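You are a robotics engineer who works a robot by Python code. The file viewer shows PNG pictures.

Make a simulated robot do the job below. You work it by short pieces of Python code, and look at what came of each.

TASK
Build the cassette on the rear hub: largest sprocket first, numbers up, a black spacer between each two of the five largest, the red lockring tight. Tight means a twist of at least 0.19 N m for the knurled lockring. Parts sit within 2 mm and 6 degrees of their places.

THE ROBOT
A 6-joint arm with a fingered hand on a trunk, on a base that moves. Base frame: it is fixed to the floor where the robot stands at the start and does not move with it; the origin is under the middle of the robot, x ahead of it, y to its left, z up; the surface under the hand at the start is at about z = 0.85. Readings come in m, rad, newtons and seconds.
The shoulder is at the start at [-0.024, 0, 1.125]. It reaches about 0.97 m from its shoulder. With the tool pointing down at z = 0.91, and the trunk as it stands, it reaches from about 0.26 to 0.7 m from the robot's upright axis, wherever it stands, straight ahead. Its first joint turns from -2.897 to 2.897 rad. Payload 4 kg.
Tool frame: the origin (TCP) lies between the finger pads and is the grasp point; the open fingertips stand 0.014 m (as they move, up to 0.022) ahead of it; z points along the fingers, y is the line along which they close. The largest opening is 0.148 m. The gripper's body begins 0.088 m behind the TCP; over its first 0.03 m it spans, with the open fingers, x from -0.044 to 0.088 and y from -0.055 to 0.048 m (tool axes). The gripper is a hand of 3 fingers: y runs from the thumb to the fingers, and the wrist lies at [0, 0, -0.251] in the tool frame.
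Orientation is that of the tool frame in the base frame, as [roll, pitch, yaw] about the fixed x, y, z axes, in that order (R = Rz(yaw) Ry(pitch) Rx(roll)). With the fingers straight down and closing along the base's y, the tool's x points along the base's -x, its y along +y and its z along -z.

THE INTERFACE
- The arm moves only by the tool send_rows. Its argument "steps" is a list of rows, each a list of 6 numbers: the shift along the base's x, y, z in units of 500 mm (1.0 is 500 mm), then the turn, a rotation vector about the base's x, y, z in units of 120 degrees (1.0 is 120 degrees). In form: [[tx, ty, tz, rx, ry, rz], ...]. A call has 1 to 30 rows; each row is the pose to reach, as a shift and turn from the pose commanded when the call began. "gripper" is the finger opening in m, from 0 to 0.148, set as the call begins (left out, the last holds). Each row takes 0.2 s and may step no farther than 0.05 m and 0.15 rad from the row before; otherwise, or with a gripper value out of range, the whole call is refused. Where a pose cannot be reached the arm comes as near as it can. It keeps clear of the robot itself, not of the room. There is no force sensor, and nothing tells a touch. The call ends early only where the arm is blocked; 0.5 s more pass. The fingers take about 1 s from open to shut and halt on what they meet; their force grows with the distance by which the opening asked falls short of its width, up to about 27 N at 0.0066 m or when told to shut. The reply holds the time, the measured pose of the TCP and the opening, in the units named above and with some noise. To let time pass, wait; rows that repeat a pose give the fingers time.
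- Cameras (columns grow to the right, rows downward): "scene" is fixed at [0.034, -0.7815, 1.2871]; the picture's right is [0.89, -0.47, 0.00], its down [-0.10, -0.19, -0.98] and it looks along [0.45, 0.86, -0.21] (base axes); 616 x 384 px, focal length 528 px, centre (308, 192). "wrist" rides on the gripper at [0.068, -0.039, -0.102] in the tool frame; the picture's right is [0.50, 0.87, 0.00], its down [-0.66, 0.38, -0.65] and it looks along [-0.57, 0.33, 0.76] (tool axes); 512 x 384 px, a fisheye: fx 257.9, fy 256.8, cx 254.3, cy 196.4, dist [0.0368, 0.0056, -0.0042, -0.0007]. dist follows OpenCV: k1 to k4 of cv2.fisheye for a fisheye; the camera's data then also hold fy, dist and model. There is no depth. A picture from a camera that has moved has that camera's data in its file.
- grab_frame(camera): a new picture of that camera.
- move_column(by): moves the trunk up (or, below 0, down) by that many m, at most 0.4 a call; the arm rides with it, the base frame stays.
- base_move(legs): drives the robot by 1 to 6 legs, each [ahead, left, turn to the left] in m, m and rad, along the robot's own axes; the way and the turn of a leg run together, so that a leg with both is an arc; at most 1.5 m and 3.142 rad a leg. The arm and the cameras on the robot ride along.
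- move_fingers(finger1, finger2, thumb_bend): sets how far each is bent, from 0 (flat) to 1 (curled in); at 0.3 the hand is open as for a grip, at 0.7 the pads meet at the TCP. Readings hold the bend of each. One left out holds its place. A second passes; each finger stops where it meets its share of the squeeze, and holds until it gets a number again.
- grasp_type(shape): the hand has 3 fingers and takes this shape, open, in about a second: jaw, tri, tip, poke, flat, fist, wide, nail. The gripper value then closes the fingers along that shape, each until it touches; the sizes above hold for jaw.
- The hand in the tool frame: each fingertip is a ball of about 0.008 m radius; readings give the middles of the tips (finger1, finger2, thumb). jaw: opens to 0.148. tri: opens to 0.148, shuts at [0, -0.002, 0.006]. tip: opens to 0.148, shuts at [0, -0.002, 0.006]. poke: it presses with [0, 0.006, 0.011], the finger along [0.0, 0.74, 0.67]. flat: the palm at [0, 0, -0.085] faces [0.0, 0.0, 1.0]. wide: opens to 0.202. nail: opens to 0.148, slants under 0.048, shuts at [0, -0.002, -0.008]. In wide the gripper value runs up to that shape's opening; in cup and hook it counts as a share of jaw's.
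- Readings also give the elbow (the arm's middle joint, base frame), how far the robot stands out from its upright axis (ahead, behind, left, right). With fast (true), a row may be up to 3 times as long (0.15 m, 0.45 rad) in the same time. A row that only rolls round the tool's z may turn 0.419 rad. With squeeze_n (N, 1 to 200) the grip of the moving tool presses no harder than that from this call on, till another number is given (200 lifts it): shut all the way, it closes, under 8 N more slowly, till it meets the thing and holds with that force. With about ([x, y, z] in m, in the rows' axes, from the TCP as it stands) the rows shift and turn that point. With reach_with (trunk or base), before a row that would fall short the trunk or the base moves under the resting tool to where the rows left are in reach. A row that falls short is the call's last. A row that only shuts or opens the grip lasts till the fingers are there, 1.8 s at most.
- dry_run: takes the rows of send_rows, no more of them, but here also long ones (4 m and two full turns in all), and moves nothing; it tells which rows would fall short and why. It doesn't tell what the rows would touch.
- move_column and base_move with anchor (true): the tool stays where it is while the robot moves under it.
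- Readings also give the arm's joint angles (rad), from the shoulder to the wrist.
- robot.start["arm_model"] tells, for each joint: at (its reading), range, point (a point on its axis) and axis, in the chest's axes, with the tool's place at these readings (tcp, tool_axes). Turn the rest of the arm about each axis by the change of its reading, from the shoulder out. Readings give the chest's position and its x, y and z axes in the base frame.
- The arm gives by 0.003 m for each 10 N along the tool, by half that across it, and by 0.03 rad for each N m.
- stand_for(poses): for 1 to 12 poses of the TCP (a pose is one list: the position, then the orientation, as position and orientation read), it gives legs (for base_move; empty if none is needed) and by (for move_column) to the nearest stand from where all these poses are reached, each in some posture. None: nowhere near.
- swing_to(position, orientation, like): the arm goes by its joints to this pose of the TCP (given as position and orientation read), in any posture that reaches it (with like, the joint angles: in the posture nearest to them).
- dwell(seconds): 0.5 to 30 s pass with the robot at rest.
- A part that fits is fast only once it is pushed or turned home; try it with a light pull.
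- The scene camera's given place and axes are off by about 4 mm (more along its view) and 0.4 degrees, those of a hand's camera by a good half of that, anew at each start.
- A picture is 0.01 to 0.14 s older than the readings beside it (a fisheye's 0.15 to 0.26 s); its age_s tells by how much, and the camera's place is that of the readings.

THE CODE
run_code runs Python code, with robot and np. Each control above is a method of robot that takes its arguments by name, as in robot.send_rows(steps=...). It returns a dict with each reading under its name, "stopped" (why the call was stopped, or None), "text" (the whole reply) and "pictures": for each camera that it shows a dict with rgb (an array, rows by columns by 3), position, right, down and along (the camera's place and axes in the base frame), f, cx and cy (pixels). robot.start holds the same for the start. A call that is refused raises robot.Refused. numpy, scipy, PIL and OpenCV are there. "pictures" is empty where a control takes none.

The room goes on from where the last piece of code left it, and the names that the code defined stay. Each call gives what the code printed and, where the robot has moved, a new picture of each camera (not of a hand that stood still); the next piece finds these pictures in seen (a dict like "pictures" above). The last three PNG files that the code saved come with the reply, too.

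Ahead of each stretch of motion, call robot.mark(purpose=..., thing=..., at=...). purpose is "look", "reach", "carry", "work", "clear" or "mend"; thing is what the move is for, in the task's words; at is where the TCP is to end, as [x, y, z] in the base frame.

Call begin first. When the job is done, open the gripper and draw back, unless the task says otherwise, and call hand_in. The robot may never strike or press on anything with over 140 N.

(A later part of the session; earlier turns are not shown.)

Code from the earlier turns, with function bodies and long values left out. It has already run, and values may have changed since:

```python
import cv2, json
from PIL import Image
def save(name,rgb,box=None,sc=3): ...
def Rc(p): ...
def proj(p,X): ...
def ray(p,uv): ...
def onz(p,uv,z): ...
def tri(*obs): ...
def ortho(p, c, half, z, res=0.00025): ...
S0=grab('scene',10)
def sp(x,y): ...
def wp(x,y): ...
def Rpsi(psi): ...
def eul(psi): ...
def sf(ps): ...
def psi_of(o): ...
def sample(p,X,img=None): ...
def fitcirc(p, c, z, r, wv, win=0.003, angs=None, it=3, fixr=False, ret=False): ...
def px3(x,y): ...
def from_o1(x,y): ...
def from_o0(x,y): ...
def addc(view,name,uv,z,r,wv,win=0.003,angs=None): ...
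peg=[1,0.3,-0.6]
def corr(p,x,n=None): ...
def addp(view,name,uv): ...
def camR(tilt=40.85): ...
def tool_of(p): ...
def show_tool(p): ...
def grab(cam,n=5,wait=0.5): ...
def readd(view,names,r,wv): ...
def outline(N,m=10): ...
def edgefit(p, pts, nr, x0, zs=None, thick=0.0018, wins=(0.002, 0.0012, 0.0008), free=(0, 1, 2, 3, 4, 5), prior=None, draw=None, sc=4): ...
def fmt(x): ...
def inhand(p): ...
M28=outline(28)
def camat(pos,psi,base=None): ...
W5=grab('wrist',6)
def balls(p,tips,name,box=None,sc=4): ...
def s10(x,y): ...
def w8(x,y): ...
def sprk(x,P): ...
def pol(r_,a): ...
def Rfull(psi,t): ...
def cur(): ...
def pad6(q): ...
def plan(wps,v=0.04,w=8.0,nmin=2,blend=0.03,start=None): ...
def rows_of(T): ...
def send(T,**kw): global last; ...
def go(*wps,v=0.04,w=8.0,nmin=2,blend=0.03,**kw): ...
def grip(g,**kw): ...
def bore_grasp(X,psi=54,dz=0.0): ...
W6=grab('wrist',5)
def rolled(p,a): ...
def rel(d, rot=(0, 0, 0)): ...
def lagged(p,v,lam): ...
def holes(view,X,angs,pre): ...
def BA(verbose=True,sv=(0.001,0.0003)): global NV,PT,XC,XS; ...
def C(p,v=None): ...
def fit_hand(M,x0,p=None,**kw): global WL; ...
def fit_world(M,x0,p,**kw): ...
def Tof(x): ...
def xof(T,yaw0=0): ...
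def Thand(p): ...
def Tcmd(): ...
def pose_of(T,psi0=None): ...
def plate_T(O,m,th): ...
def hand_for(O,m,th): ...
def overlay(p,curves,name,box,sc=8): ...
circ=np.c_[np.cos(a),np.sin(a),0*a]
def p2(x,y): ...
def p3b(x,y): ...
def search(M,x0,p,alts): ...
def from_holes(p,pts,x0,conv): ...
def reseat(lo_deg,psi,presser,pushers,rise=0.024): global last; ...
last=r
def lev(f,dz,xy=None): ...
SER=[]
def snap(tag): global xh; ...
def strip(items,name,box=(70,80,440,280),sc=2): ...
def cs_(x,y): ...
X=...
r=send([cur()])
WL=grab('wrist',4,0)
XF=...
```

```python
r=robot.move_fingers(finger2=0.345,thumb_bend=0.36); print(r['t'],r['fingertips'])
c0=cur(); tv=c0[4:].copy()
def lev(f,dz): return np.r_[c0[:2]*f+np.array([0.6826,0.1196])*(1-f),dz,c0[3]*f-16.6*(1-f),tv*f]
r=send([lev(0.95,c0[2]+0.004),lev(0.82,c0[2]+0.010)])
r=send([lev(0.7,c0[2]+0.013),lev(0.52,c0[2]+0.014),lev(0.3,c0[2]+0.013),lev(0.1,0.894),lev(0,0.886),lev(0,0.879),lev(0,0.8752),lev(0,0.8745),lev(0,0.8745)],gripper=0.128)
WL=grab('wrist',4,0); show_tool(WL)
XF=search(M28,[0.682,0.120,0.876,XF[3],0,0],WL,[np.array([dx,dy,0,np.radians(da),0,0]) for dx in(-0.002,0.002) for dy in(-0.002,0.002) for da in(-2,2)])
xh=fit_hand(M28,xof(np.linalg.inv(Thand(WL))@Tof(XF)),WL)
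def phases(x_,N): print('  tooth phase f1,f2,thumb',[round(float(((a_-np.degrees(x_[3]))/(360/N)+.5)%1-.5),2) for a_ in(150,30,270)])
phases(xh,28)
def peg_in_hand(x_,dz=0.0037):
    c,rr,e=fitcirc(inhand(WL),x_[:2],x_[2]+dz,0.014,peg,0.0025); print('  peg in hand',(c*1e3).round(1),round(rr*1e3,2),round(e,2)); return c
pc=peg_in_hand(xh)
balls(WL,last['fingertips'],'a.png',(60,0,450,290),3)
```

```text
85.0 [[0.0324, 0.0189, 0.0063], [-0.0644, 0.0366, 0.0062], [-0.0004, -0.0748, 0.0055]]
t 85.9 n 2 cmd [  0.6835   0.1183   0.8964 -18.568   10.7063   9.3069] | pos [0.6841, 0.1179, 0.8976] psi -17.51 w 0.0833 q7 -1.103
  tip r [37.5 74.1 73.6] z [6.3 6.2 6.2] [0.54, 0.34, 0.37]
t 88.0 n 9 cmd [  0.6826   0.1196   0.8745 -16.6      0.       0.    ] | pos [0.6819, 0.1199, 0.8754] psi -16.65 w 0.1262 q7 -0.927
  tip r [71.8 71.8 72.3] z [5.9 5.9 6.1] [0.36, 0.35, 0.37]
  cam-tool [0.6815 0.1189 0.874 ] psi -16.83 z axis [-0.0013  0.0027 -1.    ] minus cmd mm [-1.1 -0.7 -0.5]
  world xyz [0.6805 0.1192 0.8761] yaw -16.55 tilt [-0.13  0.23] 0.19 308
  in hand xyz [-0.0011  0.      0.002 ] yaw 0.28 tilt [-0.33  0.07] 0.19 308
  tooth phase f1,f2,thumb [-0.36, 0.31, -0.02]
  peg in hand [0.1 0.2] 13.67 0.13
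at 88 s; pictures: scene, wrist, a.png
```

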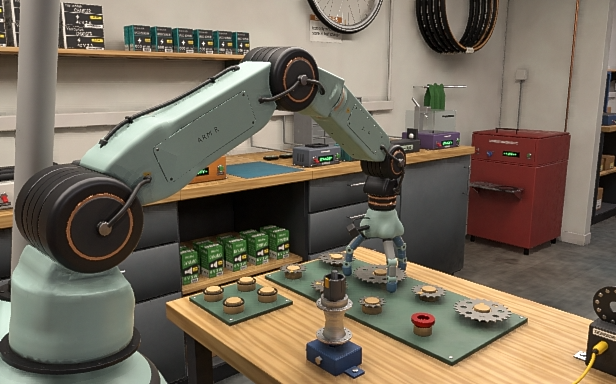

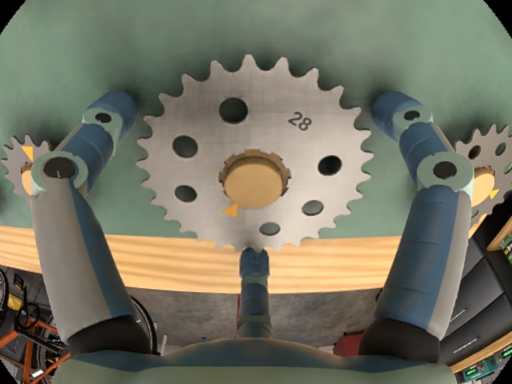

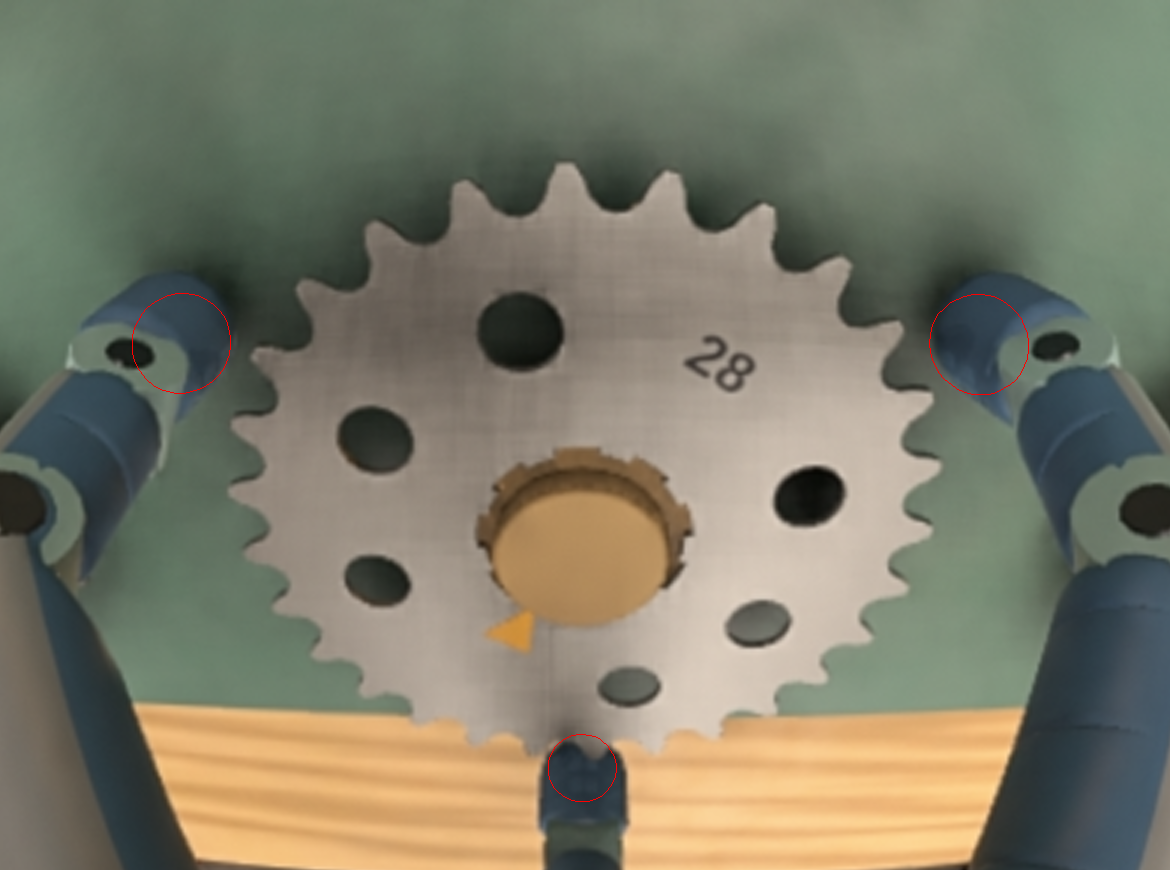

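```python
SER=[]; snap('open')
r=send([cur()],gripper=0.105,squeeze_n=4); snap('closed')
r=send([cur()]*4); snap('hold1'); pc=peg_in_hand(xh*[1,1,0,1,1,1]+[0,0,0.002,0,0,0])
strip(SER,'a.png')
```

```text
in hand xyz [-0.0011  0.      0.002 ] yaw 0.28 tilt [-0.33  0.06] 0.19 308
    open [[0.0619, 0.0364, 0.0059], [-0.0621, 0.0361, 0.0059], [-0.001, -0.0723, 0.0061]]
t 89.1 n 1 cmd [  0.6826   0.1196   0.8745 -16.6      0.       0.    ] | pos [0.6821, 0.1202, 0.8749] psi -16.65 w 0.1093 q7 -0.927
  tip r [60.3 61.9 64.9] z [6.2 5.8 6.5] [0.42, 0.41, 0.4]
  in hand xyz [-0.0001 -0.0012  0.0024] yaw 0.28 tilt [0.12 0.19] 0.17 307
    closed [[0.0522, 0.0302, 0.0062], [-0.0538, 0.0306, 0.0058], [-0.0004, -0.0649, 0.0065]]
t 90.0 n 4 cmd [  0.6826   0.1196   0.8745 -16.6      0.       0.    ] | pos [0.6821, 0.1201, 0.875] psi -16.65 w 0.1083 q7 -0.927
  tip r [60.3 61.9 65.7] z [6.2 6.4 6.3] [0.42, 0.41, 0.4]
  in hand xyz [ 0.     -0.0013  0.0031] yaw 0.25 tilt [1.3  0.27] 0.18 307
    hold1 [[0.0522, 0.0302, 0.0062], [-0.0545, 0.0294, 0.0064], [0.0001, -0.0657, 0.0063]]
  peg in hand [0.6 0.3] 13.82 0.09
at 90 s; pictures: scene, wrist, a.png
```

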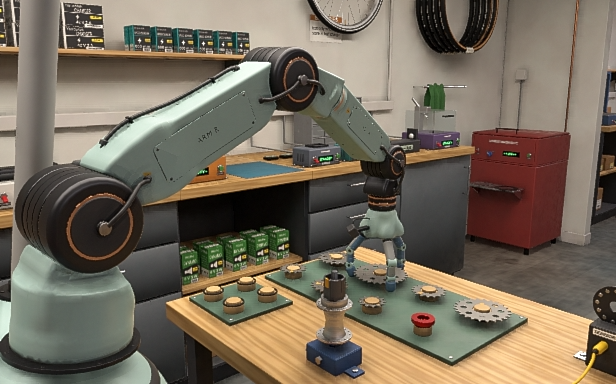

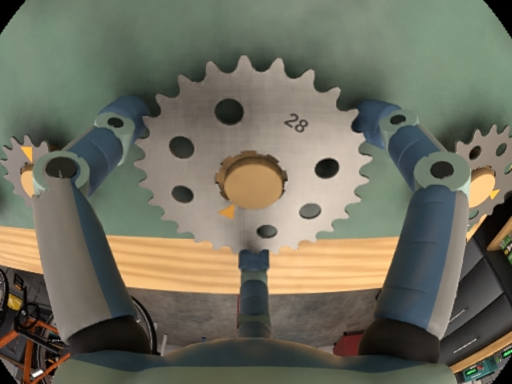

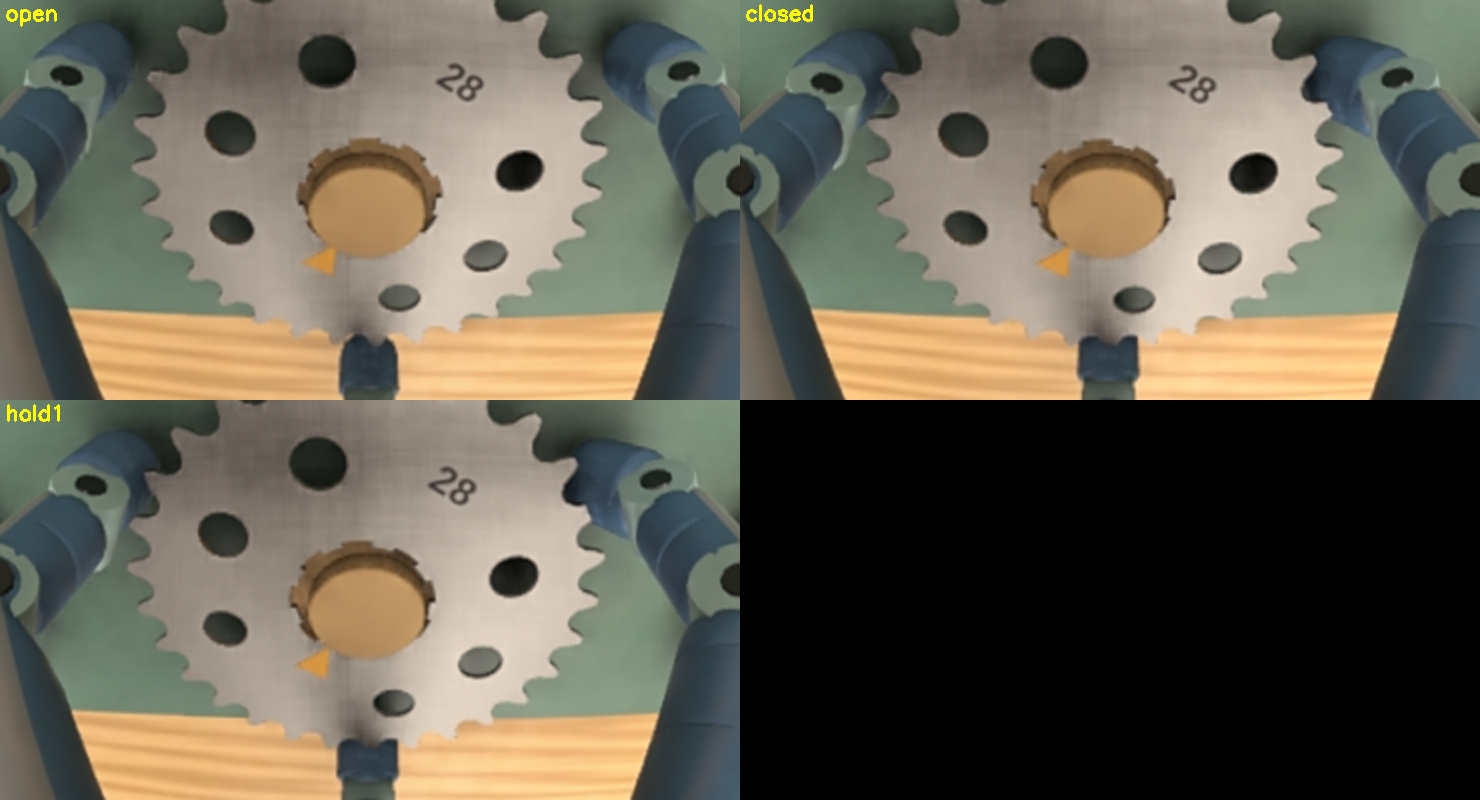

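```python
r=robot.dwell(seconds=1.0); last=r; print(r['t'],r['width']); snap('hold2')
r=robot.dwell(seconds=1.0); last=r; print(r['t'],r['width']); snap('hold3')
strip(SER[1:],'a.png')
```

```text
91.0 0.1082
  in hand xyz [ 0.     -0.0013  0.0031] yaw 0.25 tilt [1.31 0.27] 0.19 307
    hold2 [[0.0522, 0.0302, 0.0062], [-0.0545, 0.0294, 0.0064], [0.0001, -0.0657, 0.0063]]
92.0 0.1079
  in hand xyz [ 0.     -0.0013  0.0031] yaw 0.31 tilt [1.36 0.38] 0.17 307
    hold3 [[0.0522, 0.0302, 0.0062], [-0.0545, 0.0294, 0.0064], [0.0001, -0.0657, 0.0063]]
at 92 s; pictures: scene, wrist, a.png
```

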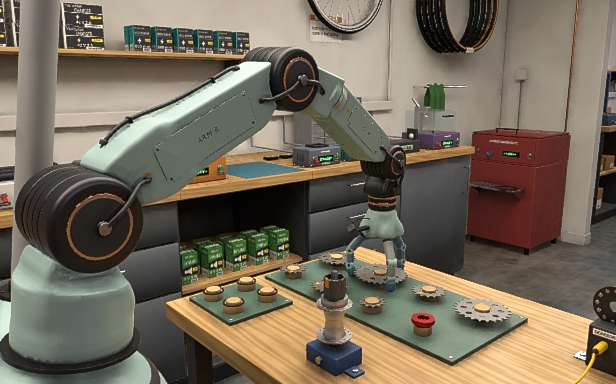

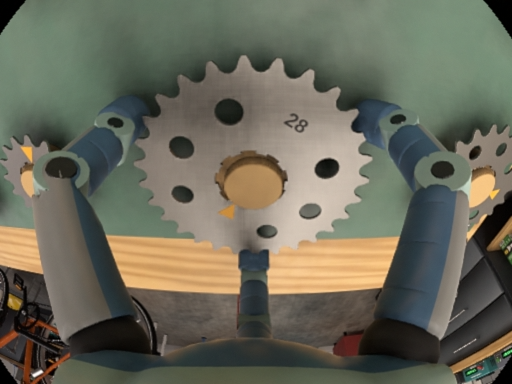

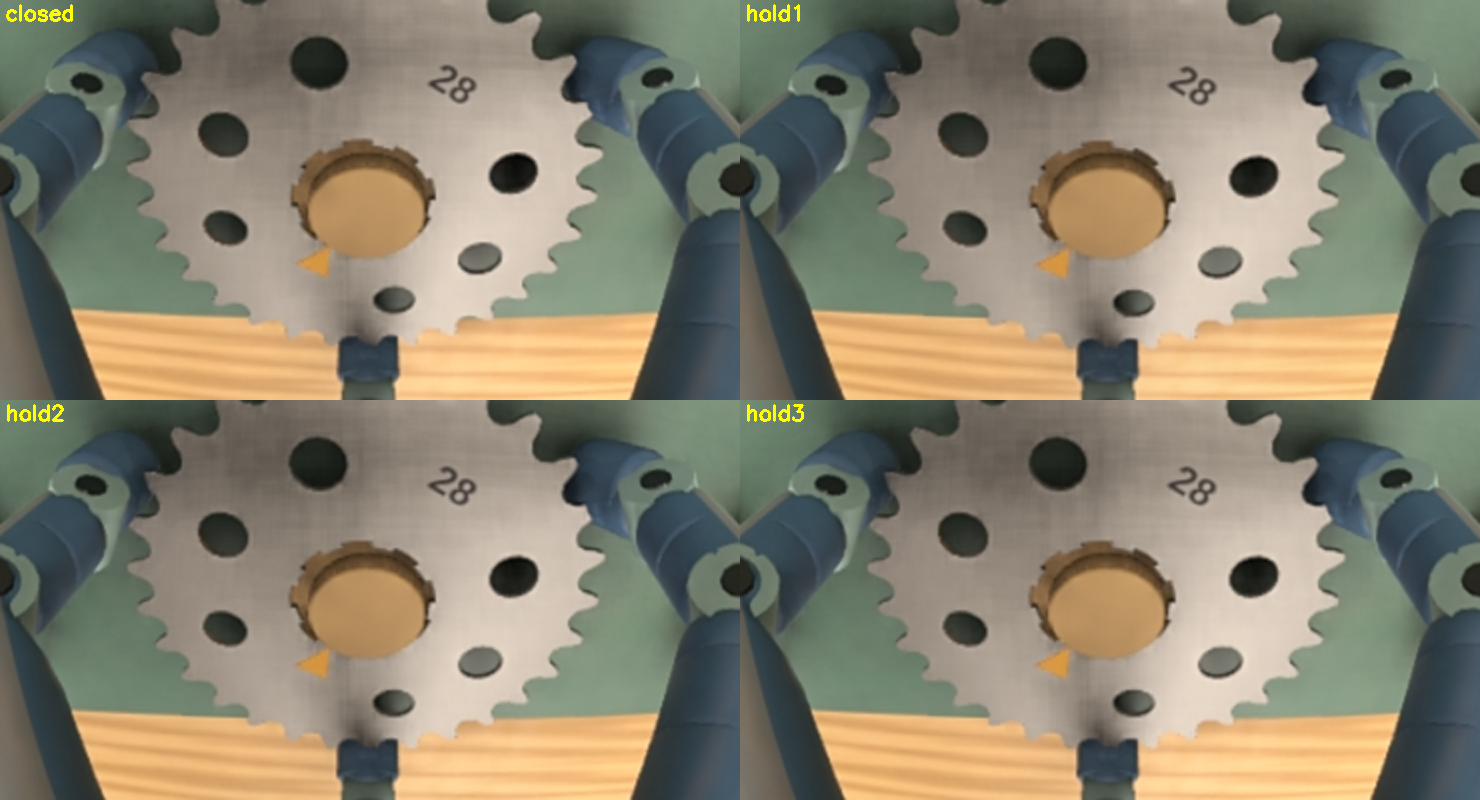

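```python
robot.mark(purpose='carry',thing='largest sprocket (28)',at=[0.425,-0.119,0.96])
c0=cur(); SER=SER[-1:]
r=send([c0+[0,0,s_,0,0,0] for s_ in(0.001,0.0025,0.0025,0.0025)]); snap('up2.5'); show_tool(WL)
pc=peg_in_hand(np.array([0,0,0.002-0.0025]))
strip(SER,'a.png')
```

```text
t 92.9 n 4 cmd [  0.6826   0.1196   0.877  -16.6      0.       0.    ] | pos [0.6831, 0.1201, 0.876] psi -16.65 w 0.1076 q7 -0.927
  tip r [60.3 60.6 65.7] z [6.2 6.  6.3] [0.42, 0.41, 0.4]
  in hand xyz [ 0.     -0.0015  0.0032] yaw 0.39 tilt [1.62 0.44] 0.17 307
    up2.5 [[0.0522, 0.0302, 0.0062], [-0.0525, 0.0303, 0.006], [0.0001, -0.0657, 0.0063]]
  cam-tool [0.6836 0.1194 0.8753] psi -16.78 z axis [-0.002   0.0047 -1.    ] minus cmd mm [ 1.  -0.2 -1.7]
  peg in hand [1.2 0.5] 14.0 0.13
at 93 s; pictures: scene, wrist, a.png
```

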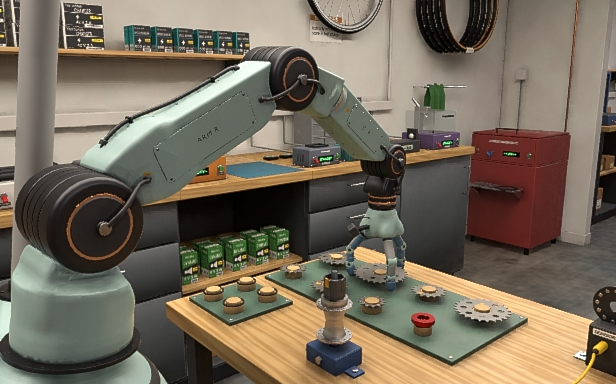

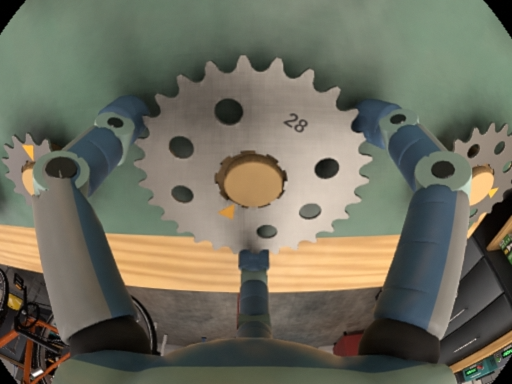

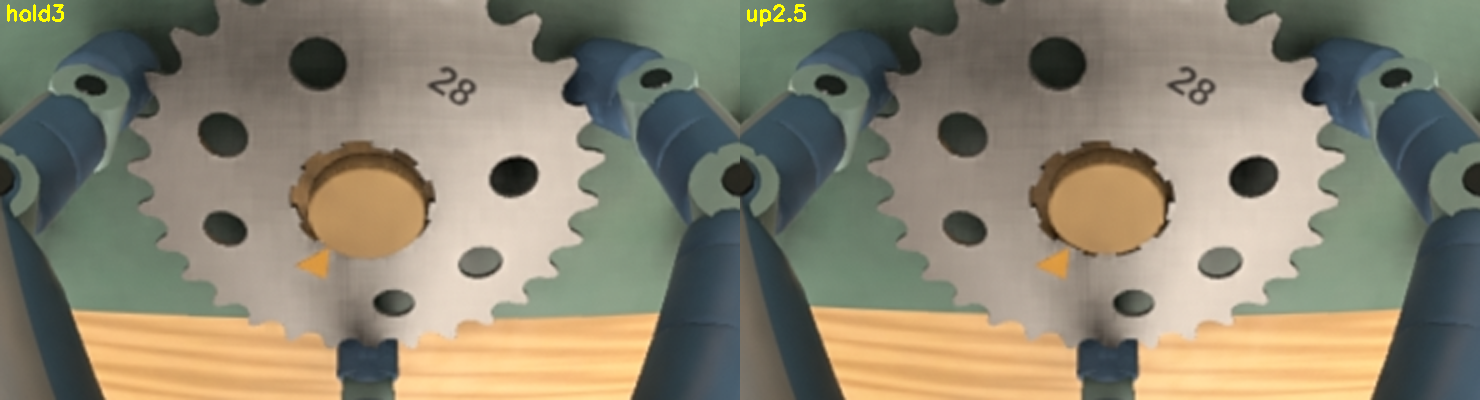

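```python
r=send([rel((0.0006,0.001,0.001)),rel((0.0008,0.0015,0.003)),rel((0.0008,0.0015,0.006)),rel((0.0008,0.0015,0.009)),rel((0.0008,0.0015,0.009))]); snap('up11'); show_tool(WL)
strip(SER[-2:],'a.png')
```

```text
t 94.0 n 5 cmd [  0.6838   0.1208   0.886  -16.6      0.       0.    ] | pos [0.6843, 0.121, 0.8866] psi -16.65 w 0.1077 q7 -0.927
  tip r [60.3 60.6 65.7] z [6.2 6.  6.3] [0.42, 0.41, 0.4]
  in hand xyz [-0.0001 -0.0016  0.0034] yaw 0.46 tilt [1.84 0.67] 0.17 307
    up11 [[0.0522, 0.0302, 0.0062], [-0.0525, 0.0303, 0.006], [0.0001, -0.0657, 0.0063]]
  cam-tool [0.6839 0.1213 0.8854] psi -16.79 z axis [ 0.      0.0034 -1.    ] minus cmd mm [ 0.1  0.5 -0.6]
at 94 s; pictures: scene, wrist, a.png
```

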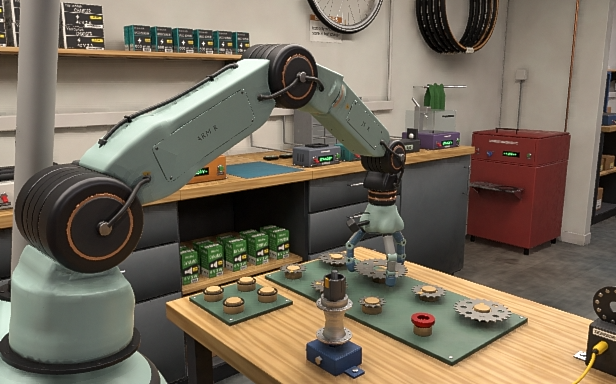

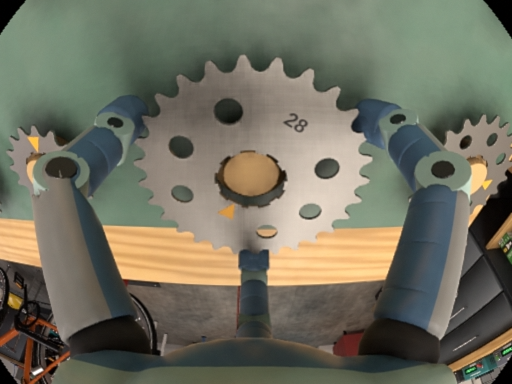

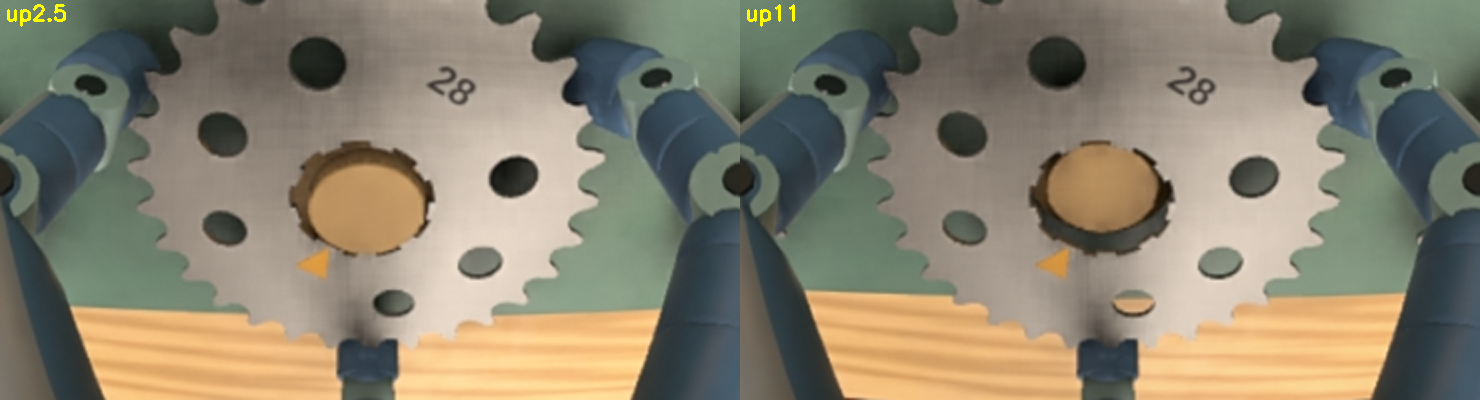

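```python
def polar(p,x,r0=0.012,r1=0.030,dz=0,res=0.25):
    a_=np.radians(np.arange(-180,180,res)); rr=np.arange(r1,r0,-0.00006); A_,R_=np.meshgrid(a_,rr)
    P=np.stack([R_*np.cos(A_),R_*np.sin(A_),0*A_+dz],-1); uv=proj(p,sprk(x,P.reshape(-1,3))).reshape(A_.shape+(2,)).astype(np.float32)
    im=cv2.remap(p['rgb'],uv[...,0],uv[...,1],cv2.INTER_CUBIC)
    for d in range(-180,180,10):
        u=int((d+180)/res); cv2.line(im,(u,0),(u,8 if d%20 else 14),(255,0,0),1)
        if d%20==0: cv2.putText(im,str(d),(u-10,26),0,0.4,(255,0,0),1)
    for r_ in(0.014,0.016,0.018): v=int((r1-r_)/0.00006); cv2.line(im,(0,v),(12,v),(255,0,0),1); cv2.line(im,(1428,v),(1440,v),(255,0,0),1)
    return im
x6,e,n=edgefit(C(W6,'W6'),*M28,[0.6385,0.0441,0.8712,np.radians(48.7),np.radians(-6.5),np.radians(8.6)],wins=(0.003,0.002,0.001))
p5=C(W5,'W5'); zr=0.9935
c,rr,e=fitcirc(p5,PT['axle'],PT['axle'][2]-0.001,0.0045,[1,1,1],0.0012); print(c,rr,e)
c2,rr,e=fitcirc(p5,c,zr,0.0148,[-1,-1,-1],0.0012,angs=np.arange(-110,70,4.)); print('inner rim',c2,rr,e)
ims=[polar(C(W6,'W6'),x6),polar(inhand(WL),xh),polar(p5,np.r_[c2,zr,np.radians(195),0,0],r1=0.024)]
Image.fromarray(np.vstack(ims)).save('a.png')
```

```text
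[ 0.4260653  -0.11853299] 0.004202427185390503 0.07698915573891973
inner rim [ 0.42640395 -0.11892692] 0.014577912062983993 0.0422905332970421
at 94 s; pictures: a.png
```

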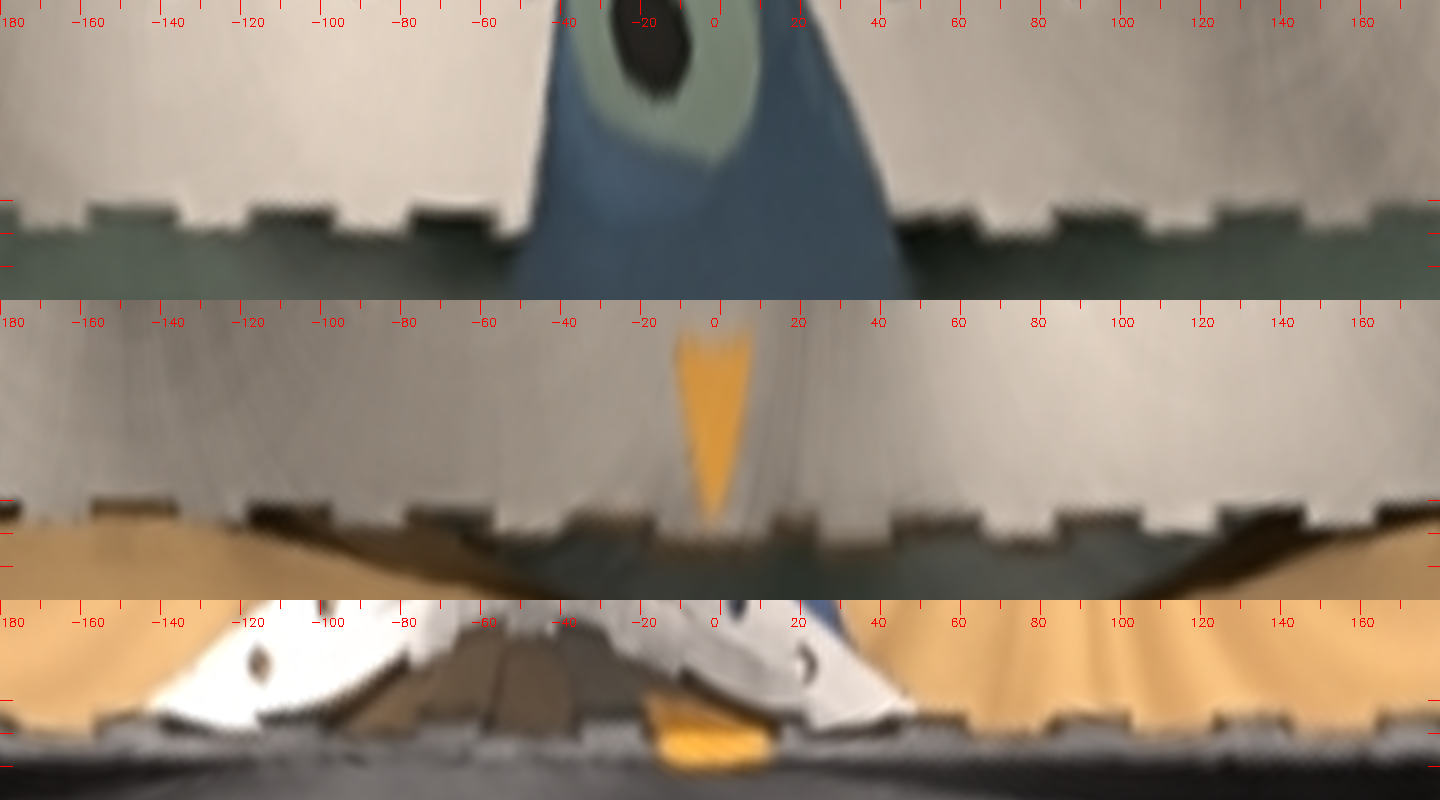

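```python
HUB=np.array([0.4262,-0.1187,0.9935]); HYAW=194.2-360
def hand_at(xh_,z_top,yaw,psi0,xy=None):
    xy=HUB[:2] if xy is None else xy
    return pose_of(Tof(np.r_[xy,z_top,np.radians(yaw),0,0])@np.linalg.inv(Tof(xh_)),psi0)
G=hand_at(xh,HUB[2]+0.0018+0.012,HYAW,-166); G[:3]-=[0.001,-0.0005,-0.0006]; print(G)
c0=cur()
T=plan([c0+[0,0,0.025,-6,0,0],(0.52,-0.025,1.035,-112,G[4]*.6,G[5]*.6),G+[0.004,0.004,0.028,3,0,0],G],v=0.025,w=7.5,blend=0.03)
print(len(T),robot.dry_run(steps=rows_of(T[:30]))['text'])
r=send(list(T)+[G,G]); snap('hover'); show_tool(WL)
save('a.png',WL['rgb'],(190,120,320,230),9)
```

```text
[   0.42543655   -0.11971641    1.00446232 -166.2615463     1.62755365
    1.08469461]
23 every row is in reach
fingertips at the last pose, as now bent (base frame): [[0.483, -0.136, 0.997], [0.381, -0.161, 0.999], [0.41, -0.056, 1.001]]
t 99.3 n 25 cmd [   0.4254   -0.1197    1.0045 -166.2615    1.6276    1.0847] | pos [0.4246, -0.122, 1.0043] psi -166.25 w 0.1071 q7 1.164
  tip r [60.1 60.6 65.7] z [6.2 6.  6.3] [0.42, 0.41, 0.4]
  in hand xyz [-0.0004 -0.0019  0.0041] yaw 0.53 tilt [2.87 0.61] 0.28 284
    hover [[0.0524, 0.0295, 0.0062], [-0.0525, 0.0303, 0.006], [0.0001, -0.0657, 0.0063]]
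  cam-tool [ 0.4261 -0.1199  1.0042] psi -166.18 z axis [-0.0199  0.0266 -0.9994] minus cmd mm [ 0.7 -0.2 -0.2]
at 99 s; pictures: scene, wrist, a.png
```

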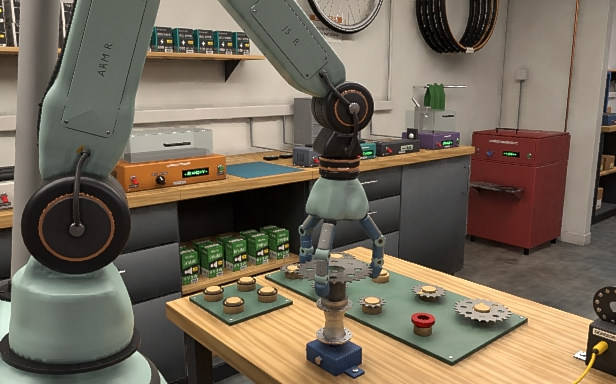

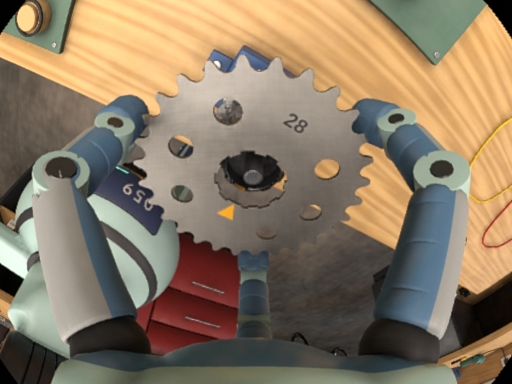

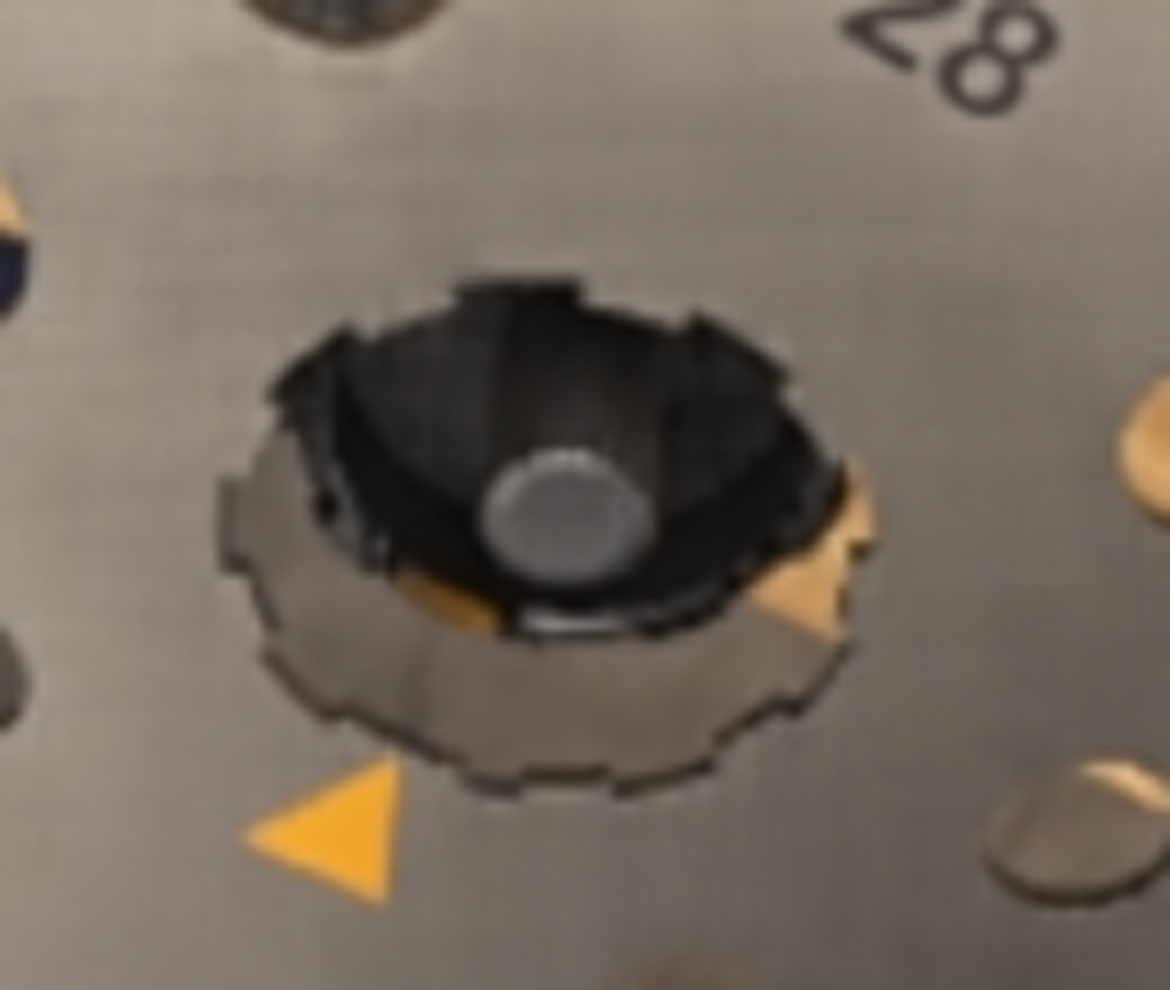

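```python
SH=grab('scene',10,0); Sc=corr(SH,XS); S0c=corr(S0,XS)
pw=C(WL); Xp=xof(Thand(WL)@Tof(xh),np.radians(-166)); print('plate world',fmt(Xp))
# wrist: axle top and far rim
for z in(1.002,1.004,1.006):
    c,rr,e=fitcirc(pw,onz(pw,np.array([190+567/9-.5,120+515/9-.5]),z),z,0.0044,[1,1,1],0.001,angs=np.r_[130:320:5.]); print('axle z',z,c.round(5),round(rr,5),round(e,3),'minus plate',((c-Xp[:2])*1e3).round(2))
xs,e,n=edgefit(Sc,*M28,Xp,wins=(0.004,0.003,0.002),free=(1,2)); print('scene plate',fmt(xs),e,n)
hubc=lambda c,z,r_: np.r_[c[:2],z]+r_*circ
cs=[(hubc(HUB,1.004,0.0045),(255,0,0)),(hubc(HUB,0.9935,0.0146),(0,255,255)),(hubc(HUB,0.9935,0.0172),(0,255,0)),(hubc(HUB,0.9585,0.0172),(0,255,0))]
overlay(S0c,cs,'a.png',np.array([312,262,357,317]),22)
pts=np.c_[M28[0],np.zeros(len(M28[0]))]
overlay(Sc,[(sprk(Xp,pts),(255,0,0)),(sprk(xs,pts),(0,255,255))],'b.png',np.array([290,245,380,305]),16)
overlay(pw,cs[:3],'c.png',np.array([205,135,300,220]),12)
```

```text
plate world xyz [ 0.4261 -0.1181  1.0084] yaw -165.66 tilt [-1.12 -0.14]
axle z 1.002 [ 0.42584 -0.11959] 0.00487 0.078 minus plate [-0.26 -1.54]
axle z 1.004 [ 0.42696 -0.11862] 0.00478 0.077 minus plate [ 0.86 -0.57]
axle z 1.006 [ 0.42809 -0.11766] 0.00469 0.075 minus plate [1.98 0.39]
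scene plate xyz [ 0.4261 -0.1155  1.0073] yaw -165.66 tilt [-1.12 -0.14] 0.2528435404171133 306
at 99 s; pictures: a.png, b.png, c.png
```

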